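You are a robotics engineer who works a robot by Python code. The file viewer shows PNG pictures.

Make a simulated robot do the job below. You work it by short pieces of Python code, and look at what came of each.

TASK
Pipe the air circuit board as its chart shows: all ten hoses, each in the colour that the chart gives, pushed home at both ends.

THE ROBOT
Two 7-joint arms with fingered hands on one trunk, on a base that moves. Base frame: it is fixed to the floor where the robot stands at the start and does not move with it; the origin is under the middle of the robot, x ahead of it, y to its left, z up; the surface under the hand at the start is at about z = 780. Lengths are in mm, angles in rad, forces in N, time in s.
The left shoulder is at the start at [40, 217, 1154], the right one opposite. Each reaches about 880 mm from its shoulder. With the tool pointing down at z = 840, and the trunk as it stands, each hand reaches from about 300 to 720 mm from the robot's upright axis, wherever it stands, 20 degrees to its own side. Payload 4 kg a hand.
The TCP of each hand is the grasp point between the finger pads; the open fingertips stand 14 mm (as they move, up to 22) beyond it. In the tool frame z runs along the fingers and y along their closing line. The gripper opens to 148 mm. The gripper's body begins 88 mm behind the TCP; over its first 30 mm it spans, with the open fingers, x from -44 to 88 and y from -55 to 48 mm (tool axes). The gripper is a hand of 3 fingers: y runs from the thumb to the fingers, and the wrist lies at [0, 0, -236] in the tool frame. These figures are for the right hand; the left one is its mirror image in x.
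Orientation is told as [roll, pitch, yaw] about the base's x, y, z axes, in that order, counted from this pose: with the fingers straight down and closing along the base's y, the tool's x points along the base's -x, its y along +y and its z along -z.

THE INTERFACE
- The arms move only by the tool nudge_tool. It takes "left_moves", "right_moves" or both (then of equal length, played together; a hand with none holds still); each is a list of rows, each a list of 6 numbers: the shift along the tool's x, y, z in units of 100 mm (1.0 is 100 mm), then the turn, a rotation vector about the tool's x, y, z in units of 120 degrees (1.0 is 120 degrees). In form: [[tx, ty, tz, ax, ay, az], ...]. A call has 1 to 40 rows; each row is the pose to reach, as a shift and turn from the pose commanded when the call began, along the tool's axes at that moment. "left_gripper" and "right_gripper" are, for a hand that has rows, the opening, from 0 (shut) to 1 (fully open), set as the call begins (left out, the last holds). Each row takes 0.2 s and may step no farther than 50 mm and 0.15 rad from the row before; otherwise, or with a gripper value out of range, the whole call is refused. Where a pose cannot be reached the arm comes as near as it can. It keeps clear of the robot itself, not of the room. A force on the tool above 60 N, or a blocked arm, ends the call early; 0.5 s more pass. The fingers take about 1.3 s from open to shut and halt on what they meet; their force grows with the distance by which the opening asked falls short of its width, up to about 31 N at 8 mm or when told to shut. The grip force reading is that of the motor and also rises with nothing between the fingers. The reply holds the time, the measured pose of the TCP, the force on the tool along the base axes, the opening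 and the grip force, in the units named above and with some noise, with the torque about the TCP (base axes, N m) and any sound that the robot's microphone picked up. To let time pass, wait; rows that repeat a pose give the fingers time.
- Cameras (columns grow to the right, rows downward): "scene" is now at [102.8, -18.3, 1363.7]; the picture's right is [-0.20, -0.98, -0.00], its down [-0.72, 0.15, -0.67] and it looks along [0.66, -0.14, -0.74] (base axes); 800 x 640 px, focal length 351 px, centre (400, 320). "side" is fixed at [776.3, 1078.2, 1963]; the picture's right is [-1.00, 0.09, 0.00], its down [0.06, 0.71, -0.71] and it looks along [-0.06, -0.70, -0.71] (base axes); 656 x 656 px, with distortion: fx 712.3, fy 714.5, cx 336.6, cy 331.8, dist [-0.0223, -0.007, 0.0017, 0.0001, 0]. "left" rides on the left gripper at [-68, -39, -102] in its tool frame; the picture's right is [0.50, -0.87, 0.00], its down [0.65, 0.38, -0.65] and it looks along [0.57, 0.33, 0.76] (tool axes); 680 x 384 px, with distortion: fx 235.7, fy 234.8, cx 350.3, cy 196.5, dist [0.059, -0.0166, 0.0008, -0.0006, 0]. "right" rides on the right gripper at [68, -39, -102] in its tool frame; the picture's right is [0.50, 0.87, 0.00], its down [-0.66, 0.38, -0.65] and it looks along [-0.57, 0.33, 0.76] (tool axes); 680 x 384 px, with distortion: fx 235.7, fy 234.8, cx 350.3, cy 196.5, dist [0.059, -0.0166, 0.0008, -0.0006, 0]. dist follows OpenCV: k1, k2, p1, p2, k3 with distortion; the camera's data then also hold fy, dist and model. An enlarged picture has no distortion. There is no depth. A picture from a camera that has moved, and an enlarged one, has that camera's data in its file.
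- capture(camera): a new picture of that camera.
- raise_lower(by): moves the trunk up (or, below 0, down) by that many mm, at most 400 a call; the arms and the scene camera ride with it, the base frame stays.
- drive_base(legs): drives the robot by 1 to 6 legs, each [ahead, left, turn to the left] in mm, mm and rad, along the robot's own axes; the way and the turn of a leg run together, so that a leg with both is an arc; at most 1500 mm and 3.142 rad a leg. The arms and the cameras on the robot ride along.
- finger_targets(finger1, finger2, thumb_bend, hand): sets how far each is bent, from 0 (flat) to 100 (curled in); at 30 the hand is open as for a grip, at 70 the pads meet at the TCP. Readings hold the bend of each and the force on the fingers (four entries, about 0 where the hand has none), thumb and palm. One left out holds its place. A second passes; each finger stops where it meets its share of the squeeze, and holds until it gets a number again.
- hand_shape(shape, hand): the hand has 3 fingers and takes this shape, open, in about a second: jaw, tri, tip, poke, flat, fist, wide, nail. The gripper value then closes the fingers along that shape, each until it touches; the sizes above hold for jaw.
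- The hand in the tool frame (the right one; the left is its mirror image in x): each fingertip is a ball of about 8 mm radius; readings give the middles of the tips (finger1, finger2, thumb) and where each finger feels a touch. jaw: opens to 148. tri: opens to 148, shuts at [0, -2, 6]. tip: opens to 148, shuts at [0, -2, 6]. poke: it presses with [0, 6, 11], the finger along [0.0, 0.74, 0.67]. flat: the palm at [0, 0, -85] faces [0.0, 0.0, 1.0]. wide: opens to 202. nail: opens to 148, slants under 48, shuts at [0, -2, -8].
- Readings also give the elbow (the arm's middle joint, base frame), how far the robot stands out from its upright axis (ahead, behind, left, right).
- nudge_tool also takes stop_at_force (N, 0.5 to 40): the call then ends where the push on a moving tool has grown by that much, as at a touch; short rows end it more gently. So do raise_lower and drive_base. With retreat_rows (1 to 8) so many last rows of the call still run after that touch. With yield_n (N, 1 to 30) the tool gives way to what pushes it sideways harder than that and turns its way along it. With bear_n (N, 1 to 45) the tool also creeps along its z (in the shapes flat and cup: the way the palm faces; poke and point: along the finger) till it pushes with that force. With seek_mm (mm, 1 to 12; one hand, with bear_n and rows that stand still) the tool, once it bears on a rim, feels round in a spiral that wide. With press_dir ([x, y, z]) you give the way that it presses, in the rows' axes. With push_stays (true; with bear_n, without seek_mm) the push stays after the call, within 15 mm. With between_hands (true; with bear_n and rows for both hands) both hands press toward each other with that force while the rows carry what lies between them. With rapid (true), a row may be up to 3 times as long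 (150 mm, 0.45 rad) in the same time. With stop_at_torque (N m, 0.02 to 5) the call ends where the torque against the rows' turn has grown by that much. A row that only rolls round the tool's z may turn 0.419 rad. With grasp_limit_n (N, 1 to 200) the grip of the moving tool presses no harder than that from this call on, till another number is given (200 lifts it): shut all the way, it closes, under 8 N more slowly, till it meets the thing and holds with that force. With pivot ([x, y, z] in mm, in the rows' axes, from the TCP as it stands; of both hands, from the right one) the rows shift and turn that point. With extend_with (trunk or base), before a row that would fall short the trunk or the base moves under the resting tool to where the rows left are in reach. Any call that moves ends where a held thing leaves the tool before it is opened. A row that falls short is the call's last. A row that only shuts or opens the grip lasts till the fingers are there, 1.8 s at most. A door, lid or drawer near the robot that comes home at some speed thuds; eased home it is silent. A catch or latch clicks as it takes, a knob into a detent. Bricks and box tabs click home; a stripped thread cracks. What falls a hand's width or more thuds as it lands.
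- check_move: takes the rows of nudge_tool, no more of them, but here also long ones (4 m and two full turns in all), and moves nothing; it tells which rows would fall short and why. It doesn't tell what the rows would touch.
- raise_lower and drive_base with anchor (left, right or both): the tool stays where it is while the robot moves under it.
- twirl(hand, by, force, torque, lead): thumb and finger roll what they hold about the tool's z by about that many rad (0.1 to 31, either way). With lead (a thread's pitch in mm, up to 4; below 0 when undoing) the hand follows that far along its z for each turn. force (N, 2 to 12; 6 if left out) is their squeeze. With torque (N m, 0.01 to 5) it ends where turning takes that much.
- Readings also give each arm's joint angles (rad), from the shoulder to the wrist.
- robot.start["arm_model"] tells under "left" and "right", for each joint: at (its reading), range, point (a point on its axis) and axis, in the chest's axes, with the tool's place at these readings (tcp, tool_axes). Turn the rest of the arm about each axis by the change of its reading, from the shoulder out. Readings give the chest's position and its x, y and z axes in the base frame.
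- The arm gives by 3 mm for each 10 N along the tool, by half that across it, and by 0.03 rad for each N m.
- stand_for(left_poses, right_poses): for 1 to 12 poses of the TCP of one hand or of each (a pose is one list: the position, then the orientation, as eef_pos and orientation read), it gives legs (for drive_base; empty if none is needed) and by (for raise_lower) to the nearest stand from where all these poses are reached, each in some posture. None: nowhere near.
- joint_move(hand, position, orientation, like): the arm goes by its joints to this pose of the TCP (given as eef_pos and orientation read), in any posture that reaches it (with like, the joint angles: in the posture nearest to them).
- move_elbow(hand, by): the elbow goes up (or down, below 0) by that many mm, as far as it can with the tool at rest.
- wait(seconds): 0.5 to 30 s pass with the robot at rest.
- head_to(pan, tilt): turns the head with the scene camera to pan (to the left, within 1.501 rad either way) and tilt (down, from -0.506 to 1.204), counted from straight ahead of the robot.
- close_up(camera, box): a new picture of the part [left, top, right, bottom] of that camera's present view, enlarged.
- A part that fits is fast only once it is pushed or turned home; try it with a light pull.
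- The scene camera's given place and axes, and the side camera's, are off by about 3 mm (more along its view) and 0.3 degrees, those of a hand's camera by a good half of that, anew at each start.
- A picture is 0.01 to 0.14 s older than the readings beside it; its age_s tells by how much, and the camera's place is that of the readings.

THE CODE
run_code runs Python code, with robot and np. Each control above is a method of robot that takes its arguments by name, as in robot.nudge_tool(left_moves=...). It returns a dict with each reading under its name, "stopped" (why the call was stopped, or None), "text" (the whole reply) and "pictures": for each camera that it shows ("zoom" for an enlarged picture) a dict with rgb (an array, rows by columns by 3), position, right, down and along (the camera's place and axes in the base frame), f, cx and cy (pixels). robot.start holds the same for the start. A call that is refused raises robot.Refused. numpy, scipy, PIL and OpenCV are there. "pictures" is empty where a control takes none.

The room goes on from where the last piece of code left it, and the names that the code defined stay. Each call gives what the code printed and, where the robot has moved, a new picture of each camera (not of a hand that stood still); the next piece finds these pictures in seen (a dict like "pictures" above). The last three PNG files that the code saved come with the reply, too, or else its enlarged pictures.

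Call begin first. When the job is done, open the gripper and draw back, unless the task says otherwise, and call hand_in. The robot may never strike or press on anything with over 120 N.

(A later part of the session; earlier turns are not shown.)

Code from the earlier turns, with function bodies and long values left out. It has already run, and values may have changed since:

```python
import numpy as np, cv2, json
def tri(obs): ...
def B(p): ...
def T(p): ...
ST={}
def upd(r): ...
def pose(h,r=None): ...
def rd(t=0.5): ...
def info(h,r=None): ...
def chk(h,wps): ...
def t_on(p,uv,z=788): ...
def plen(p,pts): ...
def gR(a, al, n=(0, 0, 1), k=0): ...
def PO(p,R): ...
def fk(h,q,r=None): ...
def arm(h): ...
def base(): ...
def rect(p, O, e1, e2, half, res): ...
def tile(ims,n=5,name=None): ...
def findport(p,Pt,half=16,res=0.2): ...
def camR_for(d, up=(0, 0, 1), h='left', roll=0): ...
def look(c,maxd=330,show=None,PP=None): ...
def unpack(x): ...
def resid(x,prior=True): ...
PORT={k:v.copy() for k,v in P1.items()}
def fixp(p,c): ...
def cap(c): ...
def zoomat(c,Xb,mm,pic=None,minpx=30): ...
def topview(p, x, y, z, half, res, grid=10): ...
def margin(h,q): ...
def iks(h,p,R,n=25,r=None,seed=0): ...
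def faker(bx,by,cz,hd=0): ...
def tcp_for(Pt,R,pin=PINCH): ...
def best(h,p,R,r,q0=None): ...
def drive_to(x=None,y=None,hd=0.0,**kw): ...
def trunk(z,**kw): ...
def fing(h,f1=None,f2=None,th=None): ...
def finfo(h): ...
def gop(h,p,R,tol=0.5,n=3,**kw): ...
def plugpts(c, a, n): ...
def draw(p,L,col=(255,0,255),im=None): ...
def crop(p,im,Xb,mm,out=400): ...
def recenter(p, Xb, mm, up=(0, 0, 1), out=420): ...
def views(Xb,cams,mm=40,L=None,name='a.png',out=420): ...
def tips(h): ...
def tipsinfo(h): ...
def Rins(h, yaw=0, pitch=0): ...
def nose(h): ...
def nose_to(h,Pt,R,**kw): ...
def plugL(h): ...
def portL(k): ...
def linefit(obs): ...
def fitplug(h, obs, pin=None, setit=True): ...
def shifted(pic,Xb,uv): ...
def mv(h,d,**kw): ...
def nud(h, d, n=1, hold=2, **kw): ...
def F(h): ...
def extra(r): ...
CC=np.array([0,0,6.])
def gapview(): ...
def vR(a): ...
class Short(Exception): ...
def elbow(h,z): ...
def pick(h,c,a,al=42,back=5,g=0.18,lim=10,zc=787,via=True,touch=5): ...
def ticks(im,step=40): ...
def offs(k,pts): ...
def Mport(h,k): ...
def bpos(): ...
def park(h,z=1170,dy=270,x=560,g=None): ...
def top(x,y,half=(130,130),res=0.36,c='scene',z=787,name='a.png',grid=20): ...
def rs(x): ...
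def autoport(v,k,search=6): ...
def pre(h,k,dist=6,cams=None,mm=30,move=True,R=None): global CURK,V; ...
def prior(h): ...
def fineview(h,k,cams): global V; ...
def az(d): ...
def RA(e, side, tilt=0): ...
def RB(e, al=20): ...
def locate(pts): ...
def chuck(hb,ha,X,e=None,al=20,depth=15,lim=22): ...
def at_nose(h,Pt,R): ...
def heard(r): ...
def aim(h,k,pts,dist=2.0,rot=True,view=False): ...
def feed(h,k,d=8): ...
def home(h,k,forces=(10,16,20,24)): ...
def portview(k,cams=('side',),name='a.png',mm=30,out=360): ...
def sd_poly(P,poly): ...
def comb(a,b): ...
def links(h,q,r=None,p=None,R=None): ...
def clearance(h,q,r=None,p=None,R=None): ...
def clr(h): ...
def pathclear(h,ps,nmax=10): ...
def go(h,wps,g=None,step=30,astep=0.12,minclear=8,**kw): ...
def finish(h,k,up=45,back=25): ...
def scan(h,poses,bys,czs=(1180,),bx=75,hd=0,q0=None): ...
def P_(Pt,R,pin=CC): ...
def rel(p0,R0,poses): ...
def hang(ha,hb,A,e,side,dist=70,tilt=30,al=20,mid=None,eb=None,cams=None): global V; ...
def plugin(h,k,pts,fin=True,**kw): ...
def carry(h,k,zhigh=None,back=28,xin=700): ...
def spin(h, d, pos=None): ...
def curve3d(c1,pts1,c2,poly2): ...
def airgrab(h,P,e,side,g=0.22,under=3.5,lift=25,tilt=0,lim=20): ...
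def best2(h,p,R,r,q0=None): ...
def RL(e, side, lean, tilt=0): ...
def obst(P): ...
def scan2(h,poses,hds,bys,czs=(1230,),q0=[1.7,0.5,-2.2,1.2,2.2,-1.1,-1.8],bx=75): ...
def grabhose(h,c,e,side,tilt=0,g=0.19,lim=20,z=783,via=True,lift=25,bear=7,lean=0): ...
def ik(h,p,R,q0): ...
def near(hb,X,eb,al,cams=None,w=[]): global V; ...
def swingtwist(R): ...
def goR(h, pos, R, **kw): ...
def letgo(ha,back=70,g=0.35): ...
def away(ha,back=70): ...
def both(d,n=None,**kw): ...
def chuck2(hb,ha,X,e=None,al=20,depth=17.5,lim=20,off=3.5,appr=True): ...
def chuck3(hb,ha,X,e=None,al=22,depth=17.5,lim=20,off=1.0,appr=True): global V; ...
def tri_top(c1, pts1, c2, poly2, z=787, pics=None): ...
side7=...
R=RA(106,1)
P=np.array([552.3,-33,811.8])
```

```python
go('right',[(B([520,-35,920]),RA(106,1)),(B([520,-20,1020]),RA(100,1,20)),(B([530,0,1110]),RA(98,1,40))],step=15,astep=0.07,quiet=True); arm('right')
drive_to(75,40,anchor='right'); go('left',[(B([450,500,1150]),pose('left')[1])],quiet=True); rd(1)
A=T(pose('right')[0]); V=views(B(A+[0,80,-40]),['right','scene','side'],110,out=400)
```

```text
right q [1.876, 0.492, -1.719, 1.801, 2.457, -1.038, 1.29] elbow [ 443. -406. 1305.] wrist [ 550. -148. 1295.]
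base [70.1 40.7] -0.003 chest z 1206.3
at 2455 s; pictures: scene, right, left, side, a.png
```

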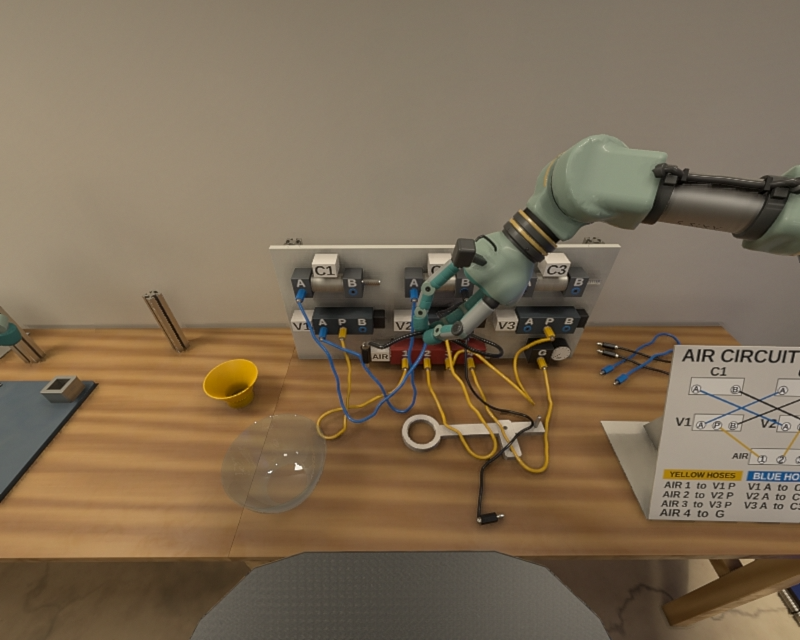

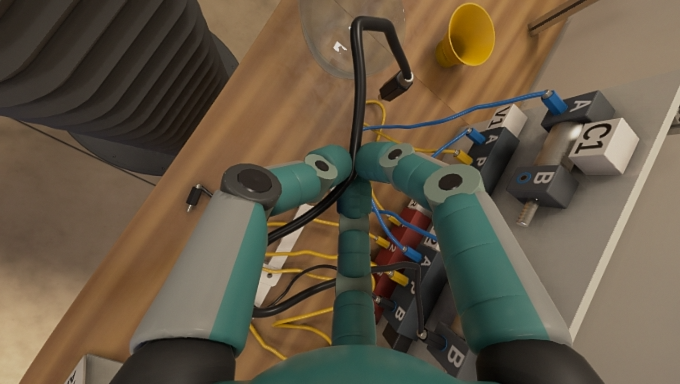

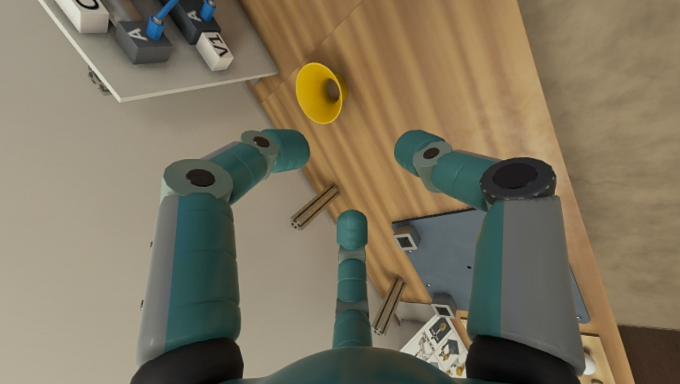

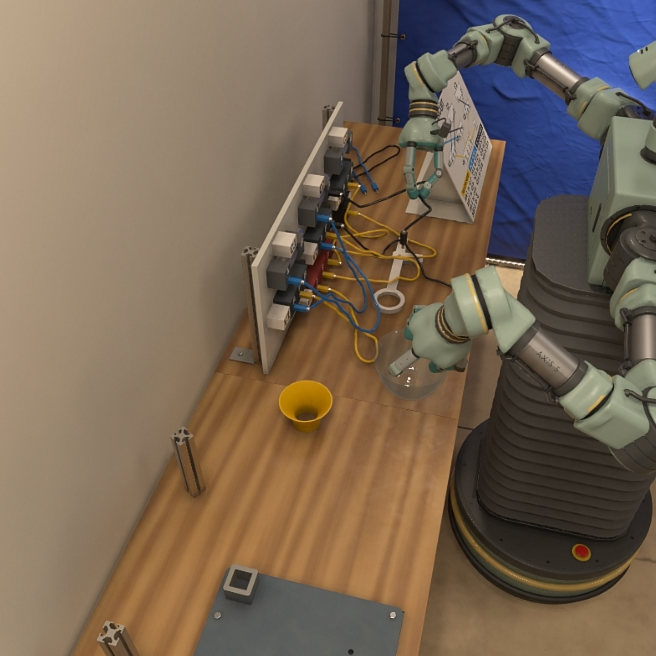

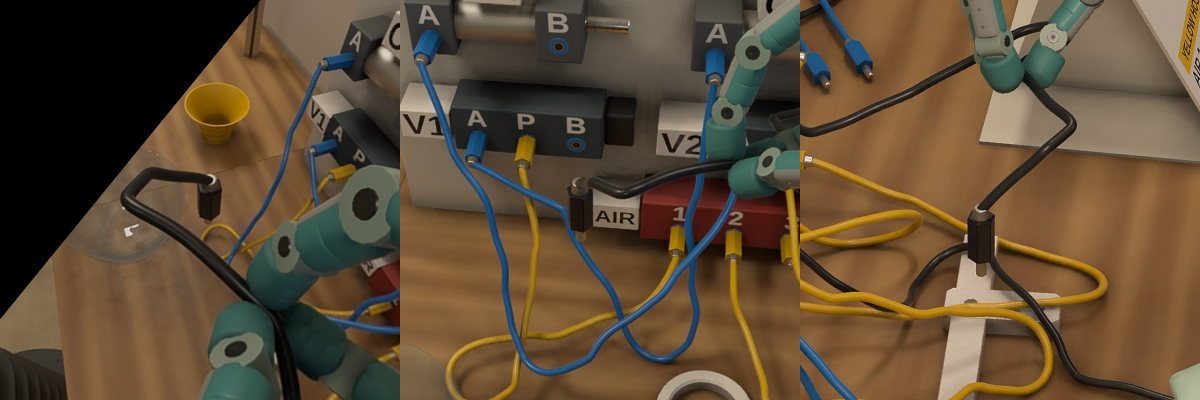

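```python
X=locate({'right':[((211,180),0)],'scene':[((181,183),0),((181,238),45.5)],'side':[((183,208),0),((181,273),45.5)]})
K=T(tri([(V['right'],(150,173)),(V['side'],(245,152))])[0]); K2=T(tri([(V['right'],(128,200)),(V['side'],(272,125)),(V['scene'],(225,192))])[0])
print(A,K,K2,np.degrees(np.arctan2(*(X-K)[1::-1])))
```

```text
ferrule top [ 541.01   89.53 1073.39] res 1.5
[ 531.68   -1.8  1111.2 ] [ 507.24   77.57 1105.48] [ 494.83   61.4  1113.62] 19.502837300921513
at 2455 s; pictures: none, as the robot has not moved
```

```python
e=48
goR('left',X+az(75)*150+[0,0,60],RB(e,22),g=0.36)
near('left',X,e,22,cams=['left','scene','right']); clr('left')
```

```text
Traceback (most recent call last):
  File "code289", line 3, in <module>
    goR('left',X+az(75)*150+[0,0,60],RB(e,22),g=0.36)
    ~~~^^^^^^^^^^^^^^^^^^^^^^^^^^^^^^^^^^^^^^^^^^^^^^
  File "code161", line 13, in goR
    go(h,[(p0+(p1-p0)*t,Ri)],quiet=True,**kw)
    ~~^^^^^^^^^^^^^^^^^^^^^^^^^^^^^^^^^^^^^^^
  File "code77", line 41, in go
    return _go(h,wps,g=g,step=step,astep=astep,**kw)
  File "code46", line 7, in go
    if 'every row is in reach' not in t: raise Short(t.split('\n')[0])
                                         ^^^^^^^^^^^^^^^^^^^^^^^^^^^^^
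Short: left hand would fall short: row 8, 9, 10 (row 8: joint 5 at its end (1 is at the shoulder); short by 5.0 mm and 0.035 rad; another posture of the arm reaches the last pose; with extend_with the robot looks for a place from which the rows are in reach)
at 2457 s; pictures: scene, left, side
```

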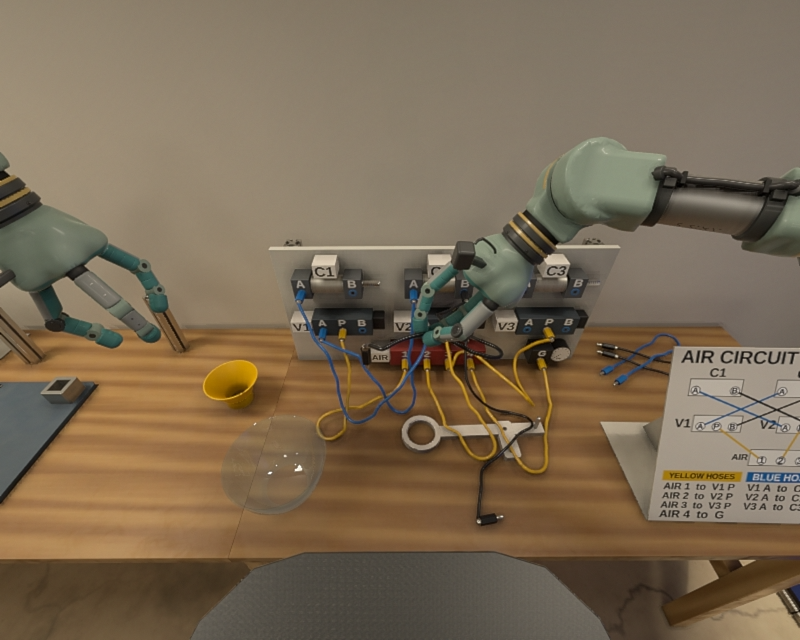

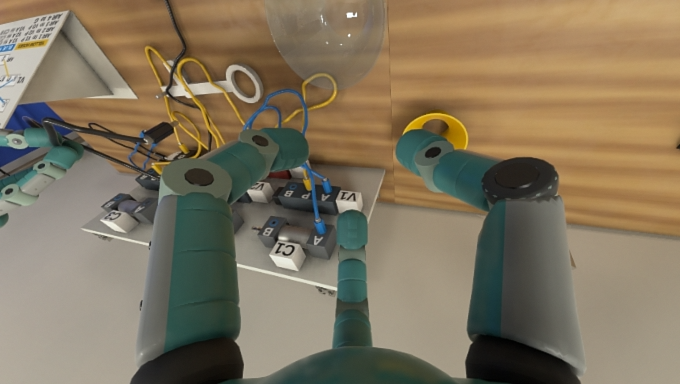

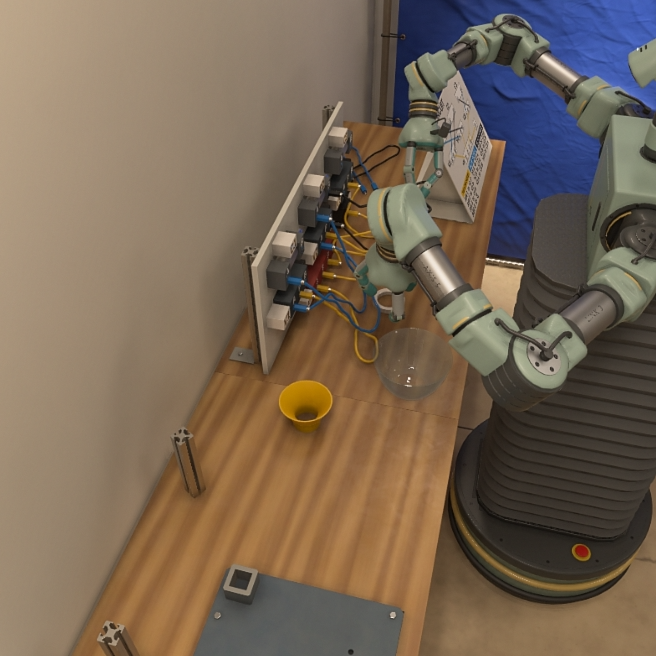

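```python
go('right',[(B([535,10,1070]),RA(125,1,35))],step=12,astep=0.05,quiet=True); arm('right'); rd(1.5)
A=T(pose('right')[0]); V=views(B(A+[-20,80,-40]),['right','scene','left'],100,out=400)
```

```text
right q [1.747, 0.511, -1.674, 1.566, 2.754, -1.56, 0.812] elbow [ 443. -324. 1266.] wrist [ 607.  -98. 1265.]
at 2462 s; pictures: scene, right, side, a.png
```

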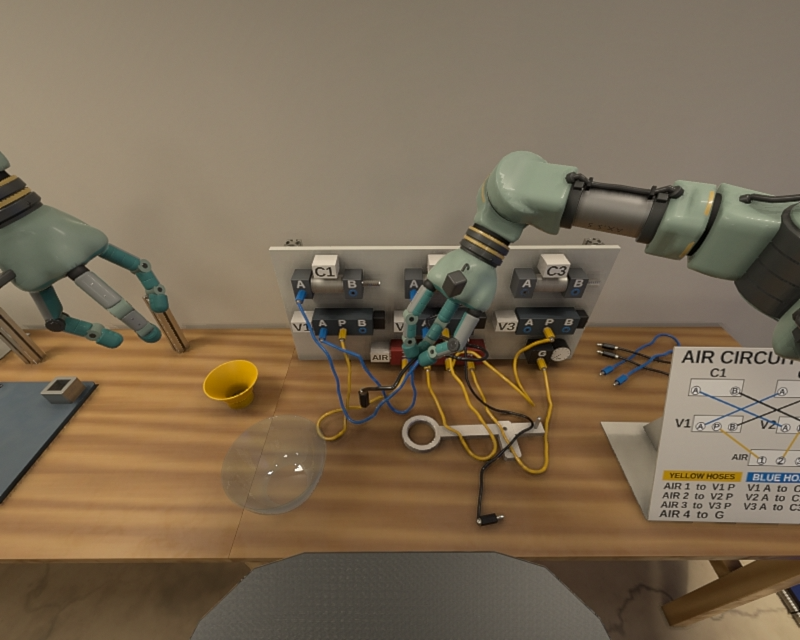

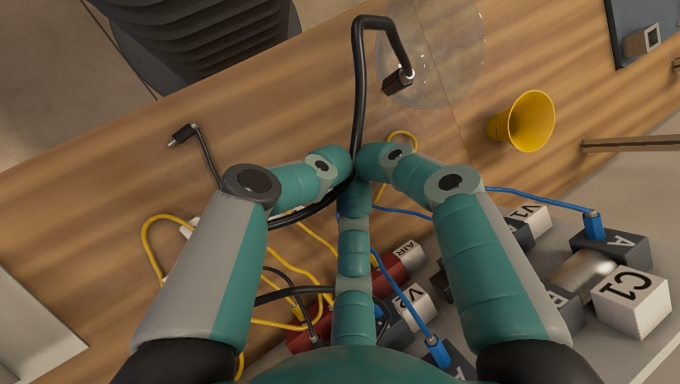

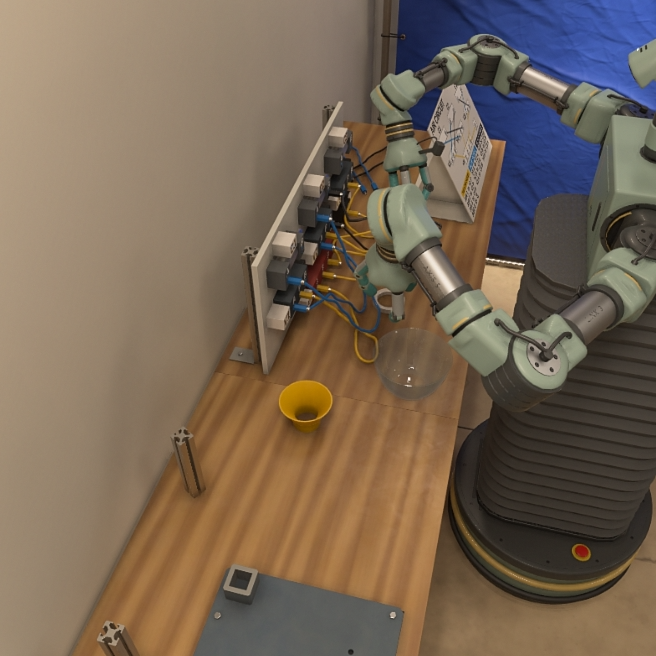

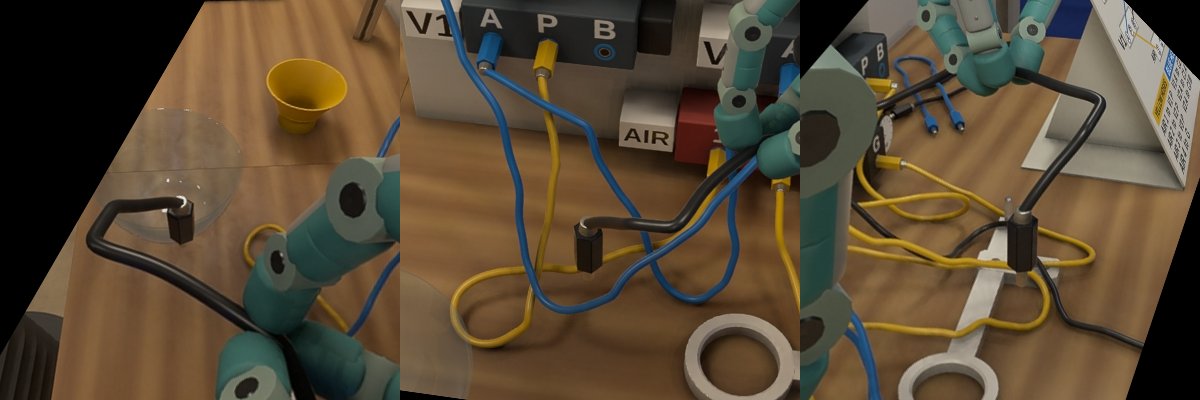

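```python
X=locate({'right':[((181,201),0)],'scene':[((188,222),0)],'left':[((222,209),0),((221,282),45.5)]})
K=T(tri([(V['right'],(110,208)),(V['left'],(281,138))])[0]); print(K,np.degrees(np.arctan2(*(X-K)[1::-1])))
e=72
goR('left',X+az(80)*150+[0,0,50],RB(e,22),g=0.36)
near('left',X,e,22,cams=['left','scene','right']); clr('left')
```

```text
ferrule top [ 501.78   92.42 1027.34] res 1.4
[ 476.5    68.23 1058.83] 43.734671010576115
left q [1.374, 0.693, -1.107, 1.864, 2.443, -2.018, -0.03] elbow [ 408.  472. 1164.] wrist [ 548.  251. 1262.]
left clear {}
at 2466 s; pictures: scene, left, side, a.png
```

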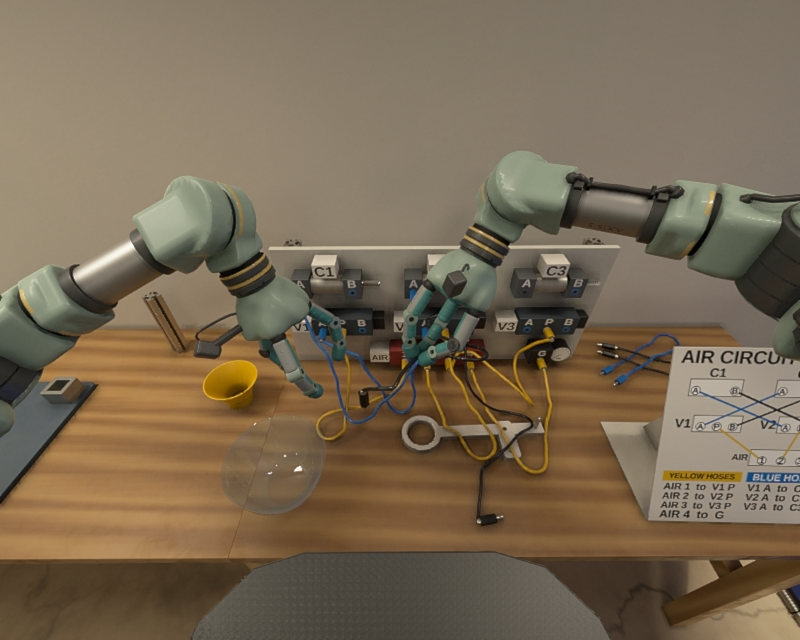

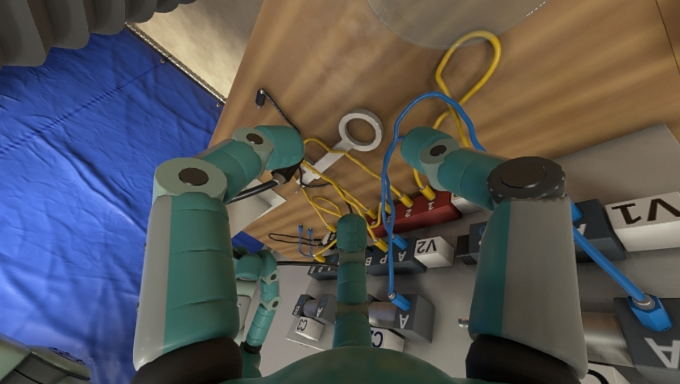

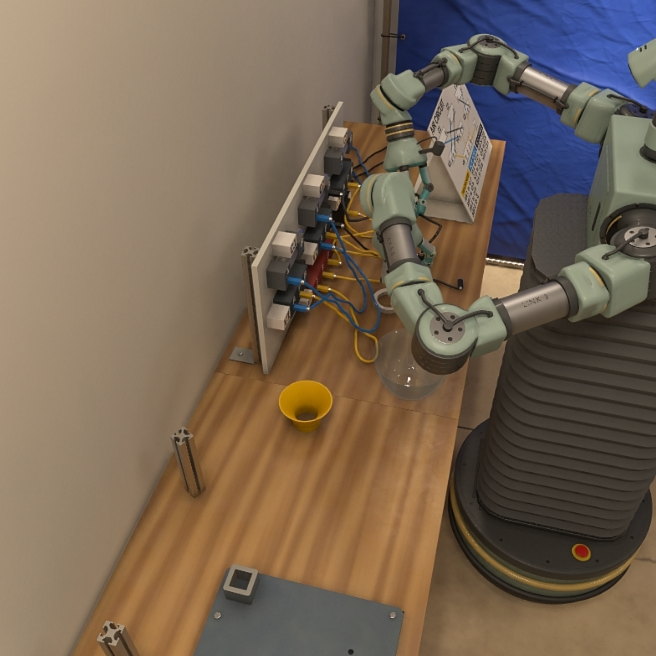

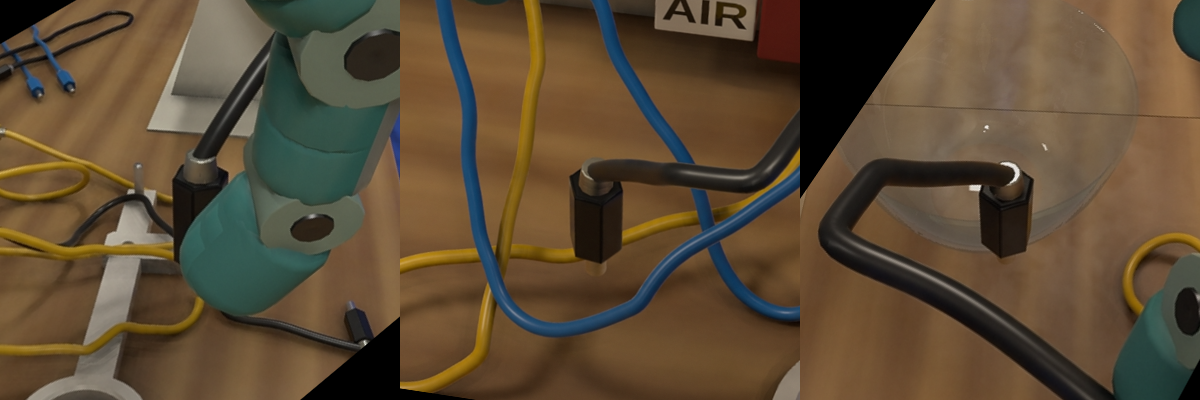

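```python
X=locate({'left':[((201,155),0)],'scene':[((196,170),0),((197,271),45.5)],'right':[((206,174),0)]})
chuck3('left','right',X,e=66)
```

```text
ferrule top [ 501.92   92.83 1025.56] res 1.0
hose azimuth 66 dist 91.0 dz -44.0
left bend [68.0, 68.0, 68.0] tips [[-10.7, 5.0, 5.4], [11.1, 4.4, 5.5], [0.7, -14.8, 6.6]] ff [6.2, 5.7, 0.0, 0.1, 3.7, 0.0] gf 7.7 [('left_touch', [[-5.9, 2.9, 5.3], [6.0, 2.0, 5.2], [0.3, -8.3, 8.3]])]
left bend [69.0, 69.0, 68.0] tips [[-10.7, 5.2, 5.6], [10.0, 6.1, 4.7], [0.3, -11.9, 5.8]] ff [19.3, 18.7, 0.0, 0.1, 17.6, 0.0] gf 19.9 [('left_touch', [[-4.9, 2.9, 5.1], [6.5, 2.9, 4.3], [-0.2, -6.7, 6.1]])]
at 2476 s; pictures: scene, left, side, a.png
```

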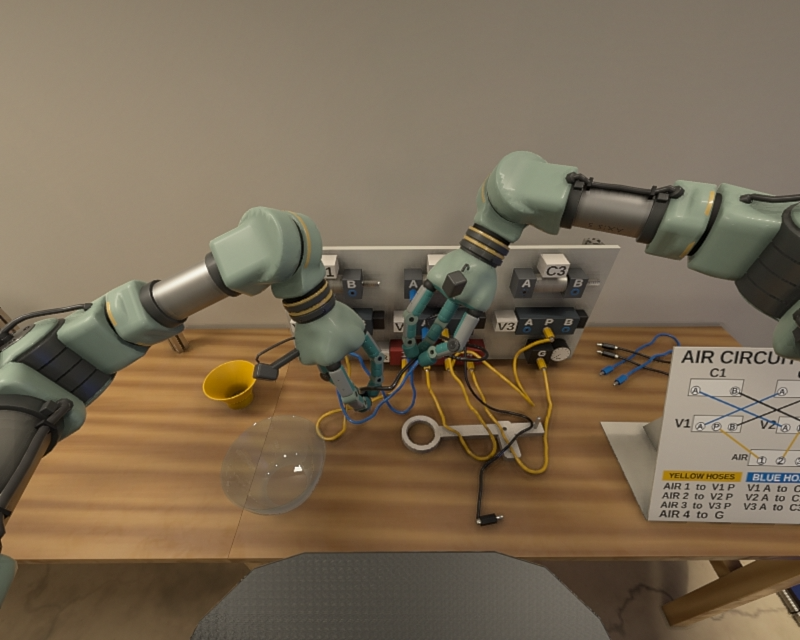

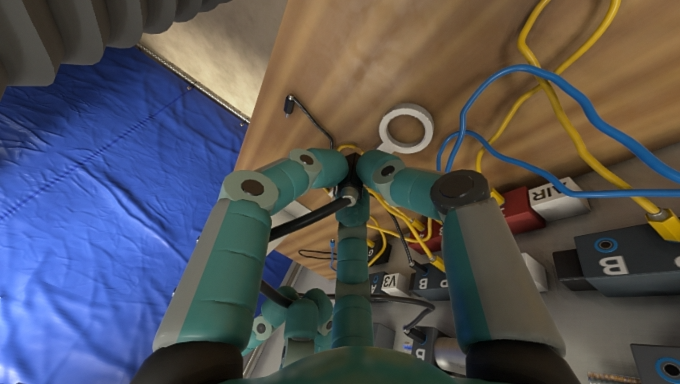

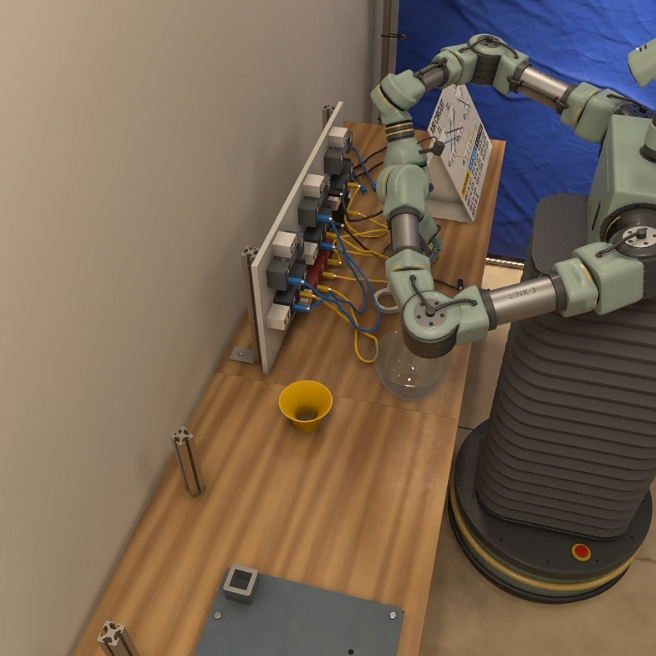

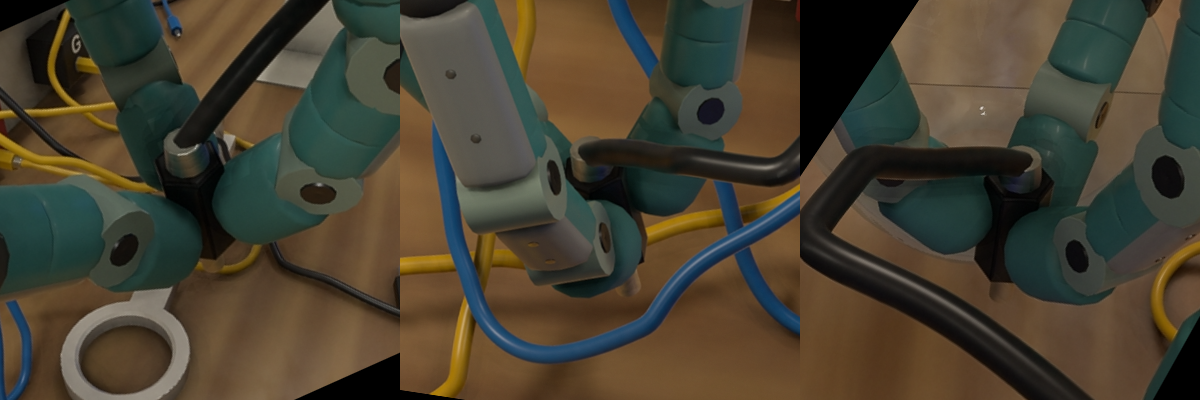

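```python
fitplug('left',[(V['left'],(183,139),46),(V['left'],(213,266),0.4),(V['scene'],(231,290),0.4),(V['scene'],(189,148),46),(V['right'],(222,158),46),(V['right'],(199,297),0.4)])
nud('right',[0,0,0],hold=6,right_gripper=0.45); p,R=pose('right'); go('right',[(p-R[:,2]*50,R)],quiet=True); rd()
```

```text
nose [ 1.17 -3.8  33.72] ax [-0.   -0.14  0.99] world [501.04  84.29 980.52] [-0.1  -0.22 -0.97] res 1.81
at 2481 s; pictures: scene, right, side
```

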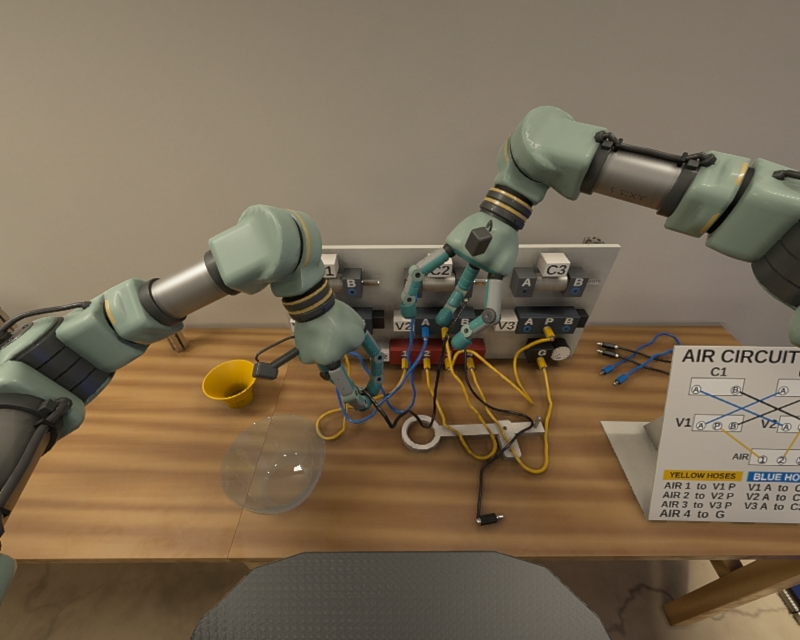

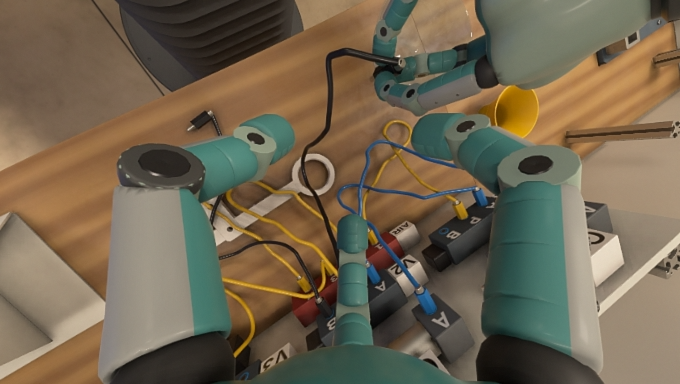

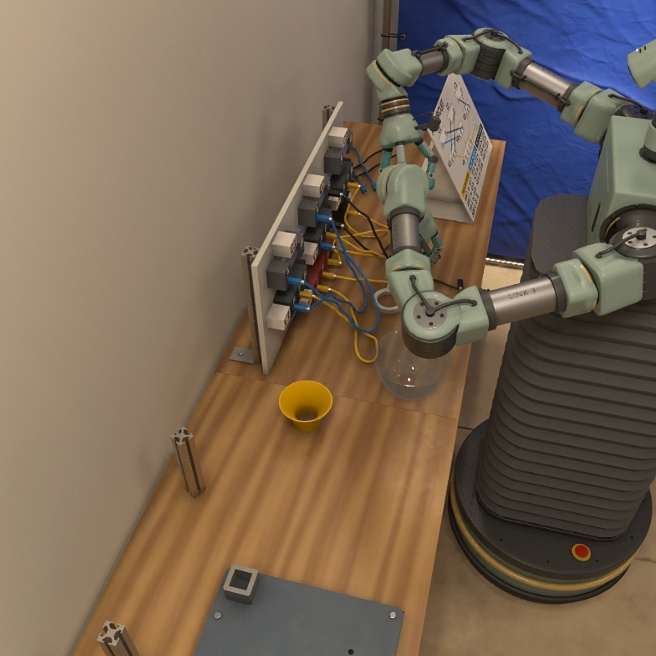

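```python
away('right',back=20)
h='left';k='V1B'; Ri=Rins(h)
scan(h,[at_nose(h,PORT[k]-[28,0,0],Ri),at_nose(h,PORT[k]+[12,0,0],Ri)],[40,90],czs=(1200,),q0=np.array(ST['r']['left_joint angles']))
p,R=pose(h); go(h,[(p+B([10,0,50]),R)],quiet=True); drive_to(75,80,anchor='left')
carry(h,k,zhigh=985); finfo(h); pre(h,k,8,cams=[h,'side','scene'])
```

```text
left 40 1200 ok m0.60 q7 -0.6 elz 1070 bowl (37, 'wrist') | ok m0.65 q7 -0.7 elz 1070 bowl (39, 'fore')
left 90 1200 ok m0.59 q7 -0.5 elz 1068 bowl (37, 'wrist') | ok m0.63 q7 -0.6 elz 1070 bowl (39, 'fore')
base [76.6 81. ] 0.005 chest z 1206.7
left q [1.372, 0.216, -2.215, 1.808, 0.499, -2.039, -0.267] elbow [ 471.  351. 1119.] wrist [450. 127. 953.]
left clear {'bowl': (36, 'wrist')}
left bend [69.0, 68.0, 68.0] tips [[-10.3, 6.0, 4.9], [10.5, 5.0, 5.0], [0.1, -11.3, 4.8]] ff [18.9, 19.6, 0.1, 0.1, 18.5, 0.0] gf 19.8 [('left_touch', [[-6.2, 4.3, 3.9], [6.7, 2.4, 4.8], [-0.2, -7.1, 5.5]])]
left port shift [-1. 10.] 0.83 left port [148. 196.] nose [169. 208.] crimp [378. 336.]
side port [ 43. 201.] nose [103. 213.] crimp [455. 284.]
scene port shift [-3. -1.] 0.79 scene port [263. 105.] nose [249. 142.] crimp [215. 397.]
at 2497 s; pictures: scene, right, left, side, a.png
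```

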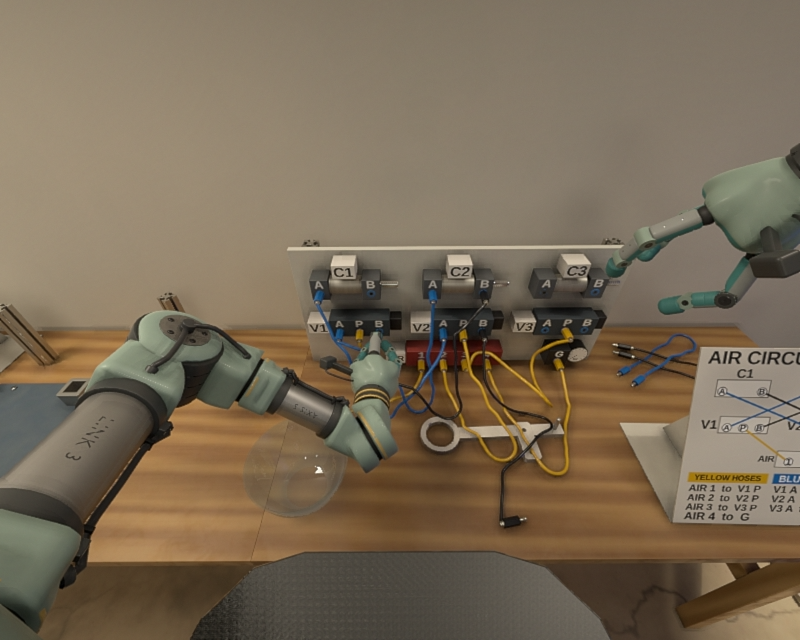

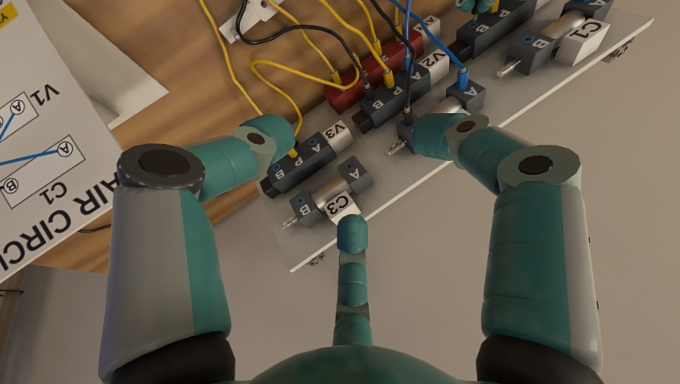

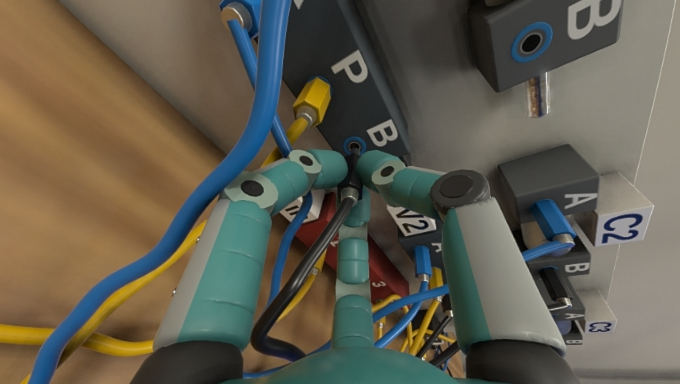

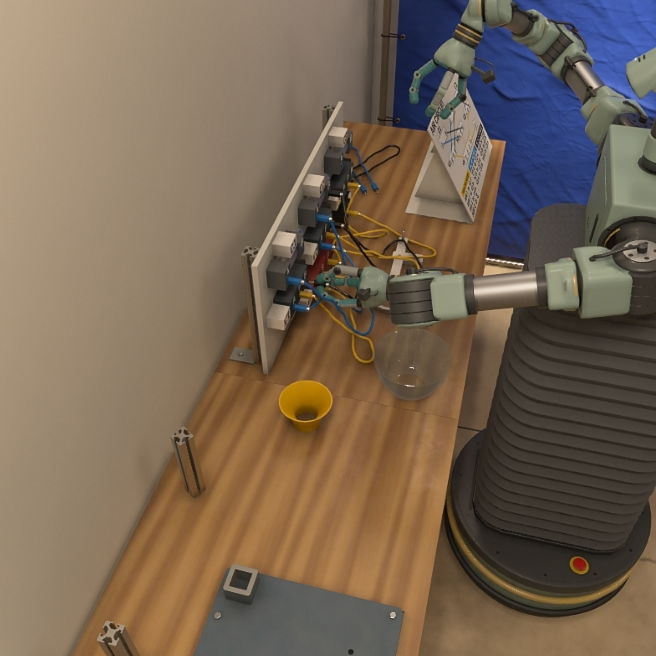

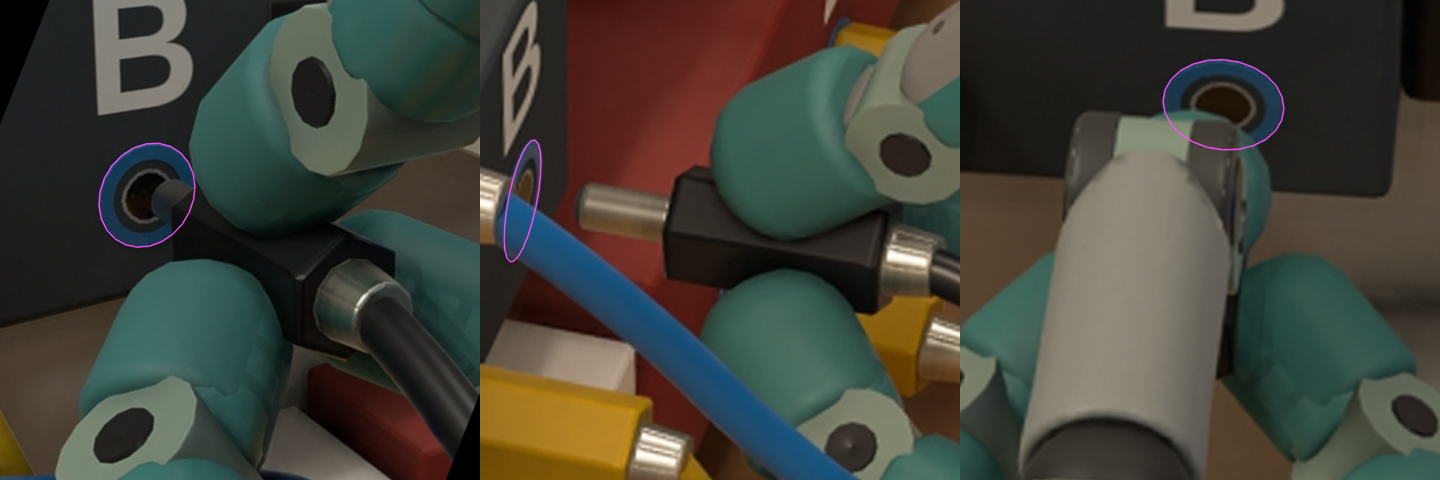

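```python
ok=plugin(h,k,{h:[((172,199),0.4),((384,315),46)],'side':[((102,207),0.4),((190,220),12),((455,267),46)]})
if ok: portview(k,('side',h))
```

```text
nose [ 1.47 -4.92 34.05] ax [-0.02 -0.12  0.99] world [740.28 122.33 918.74] [ 1.    0.01 -0.02] res 0.24
tool z [ 0.99 -0.02 -0.12]
left clear {'bowl': (32, 'fore')}
feed [ 6.4 -1.4 -1.4] F [-5.1 -0.4  0.2] None []
snap False
at 2499 s; pictures: scene, left, side, b.png
```

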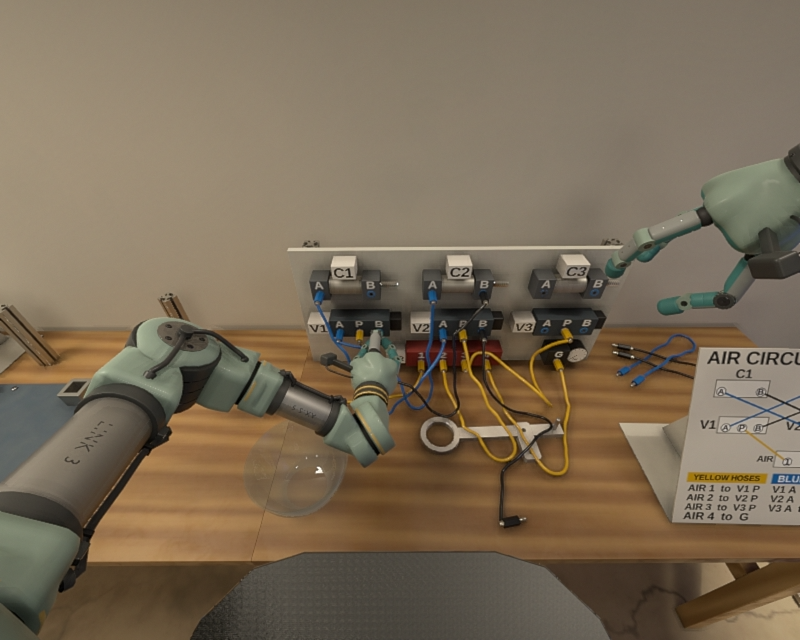

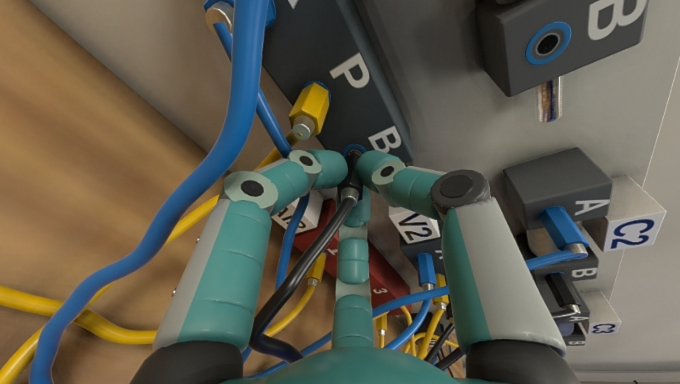

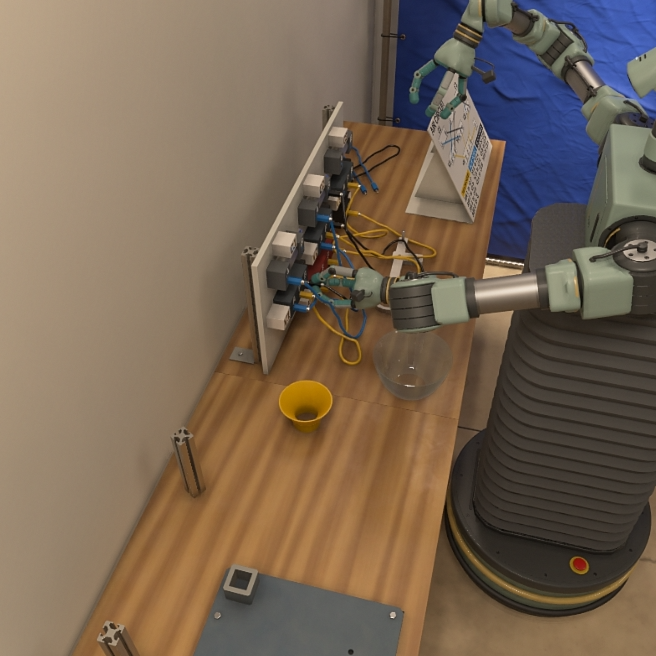

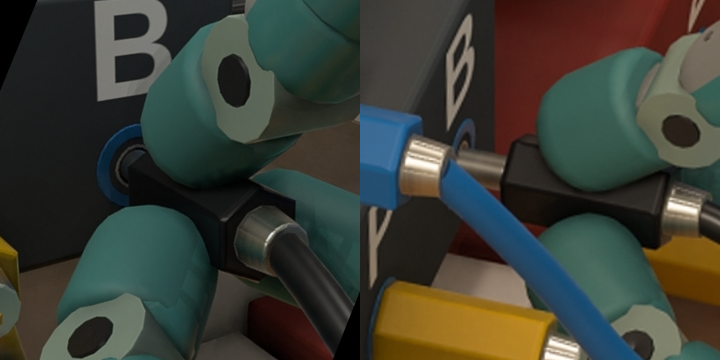

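```python
ok=home(h,k,forces=(10,16,20)); print(ok)
if ok: finish(h,k)
portview(k,('side',h))
```

```text
10 [ 4.4  0.3 -0.2] [-7.2 -0.1  0.5] [-0.01  0.04  0.1 ] None []
16 [ 6.7 -1.2  0. ] [-13.4   0.2   0.8] [0.03 0.02 0.12] None []
20 [10.7  0.5 -0.3] [-16.6   0.7   0.6] [-0.02  0.01  0.09] None ['heard: snap']
True
pull [ 4.4 -2.5 -2.1]
held True F after [ 1.3 -0.3 -0.6]
at 2514 s; pictures: scene, left, side, a.png
```

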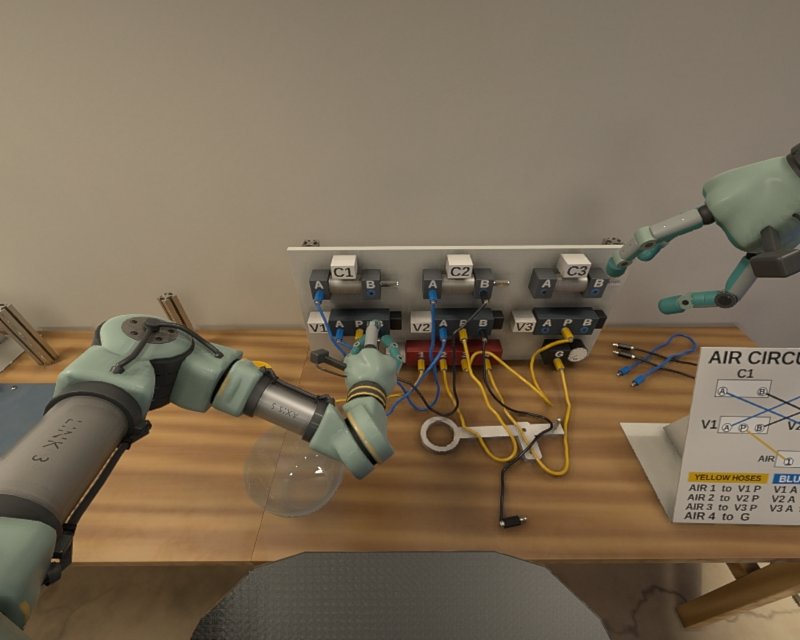

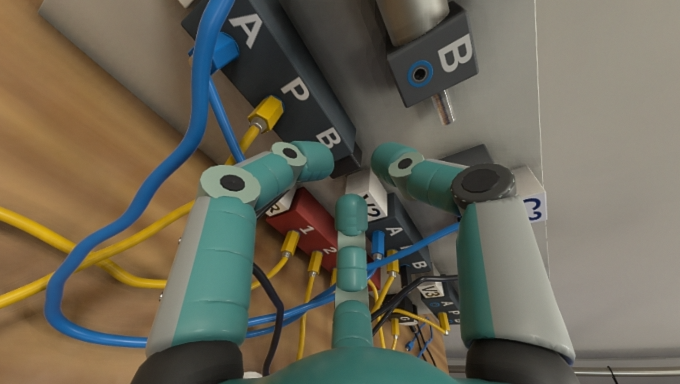

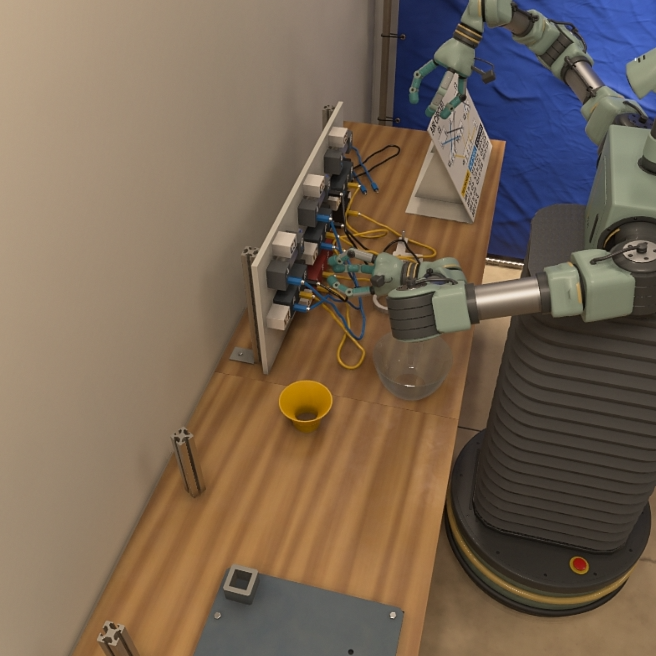

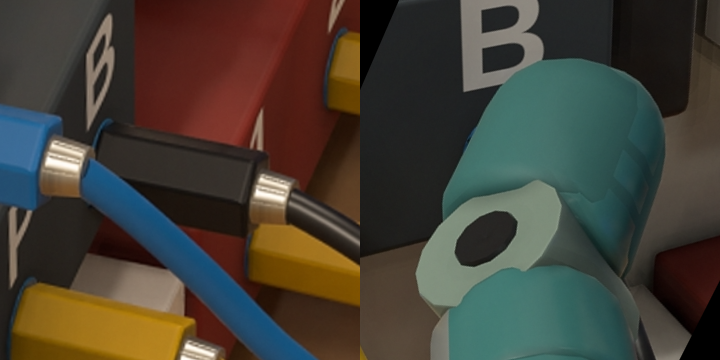

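```python
nud('left',[-40,0,60],n=5,hold=0); print(F('left'))
park('left',z=1170,dy=330,x=500); drive_to(75,-40); rd()
top(520,-110,half=(170,140),res=0.35,name='a.png')
V=views(B([560,-110,830]),['scene','side'],180,out=640,name='b.png')
```

```text
[-0.42  0.28  0.7 ]
Traceback (most recent call last):
  File "code297", line 3, in <module>
    park('left',z=1170,dy=330,x=500); drive_to(75,-40); rd()
    ~~~~^^^^^^^^^^^^^^^^^^^^^^^^^^^^
  File "code57", line 9, in park
    w.append((B([x,b[1]+s*dy,z]),R60)); go(h,w,g=g,quiet=True)
                                        ~~^^^^^^^^^^^^^^^^^^^^
  File "code77", line 41, in go
    return _go(h,wps,g=g,step=step,astep=astep,**kw)
  File "code46", line 7, in go
    if 'every row is in reach' not in t: raise Short(t.split('\n')[0])
                                         ^^^^^^^^^^^^^^^^^^^^^^^^^^^^^
Short: left hand would fall short: row 6, 7, 8, 9, 10, 11 (row 6: joint 4 at its end (1 is at the shoulder); short by 10.0 mm and 0.017 rad; another posture of the arm reaches the last pose; with extend_with the robot looks for a place from which the rows are in reach)
at 2516 s; pictures: scene, left, side
```

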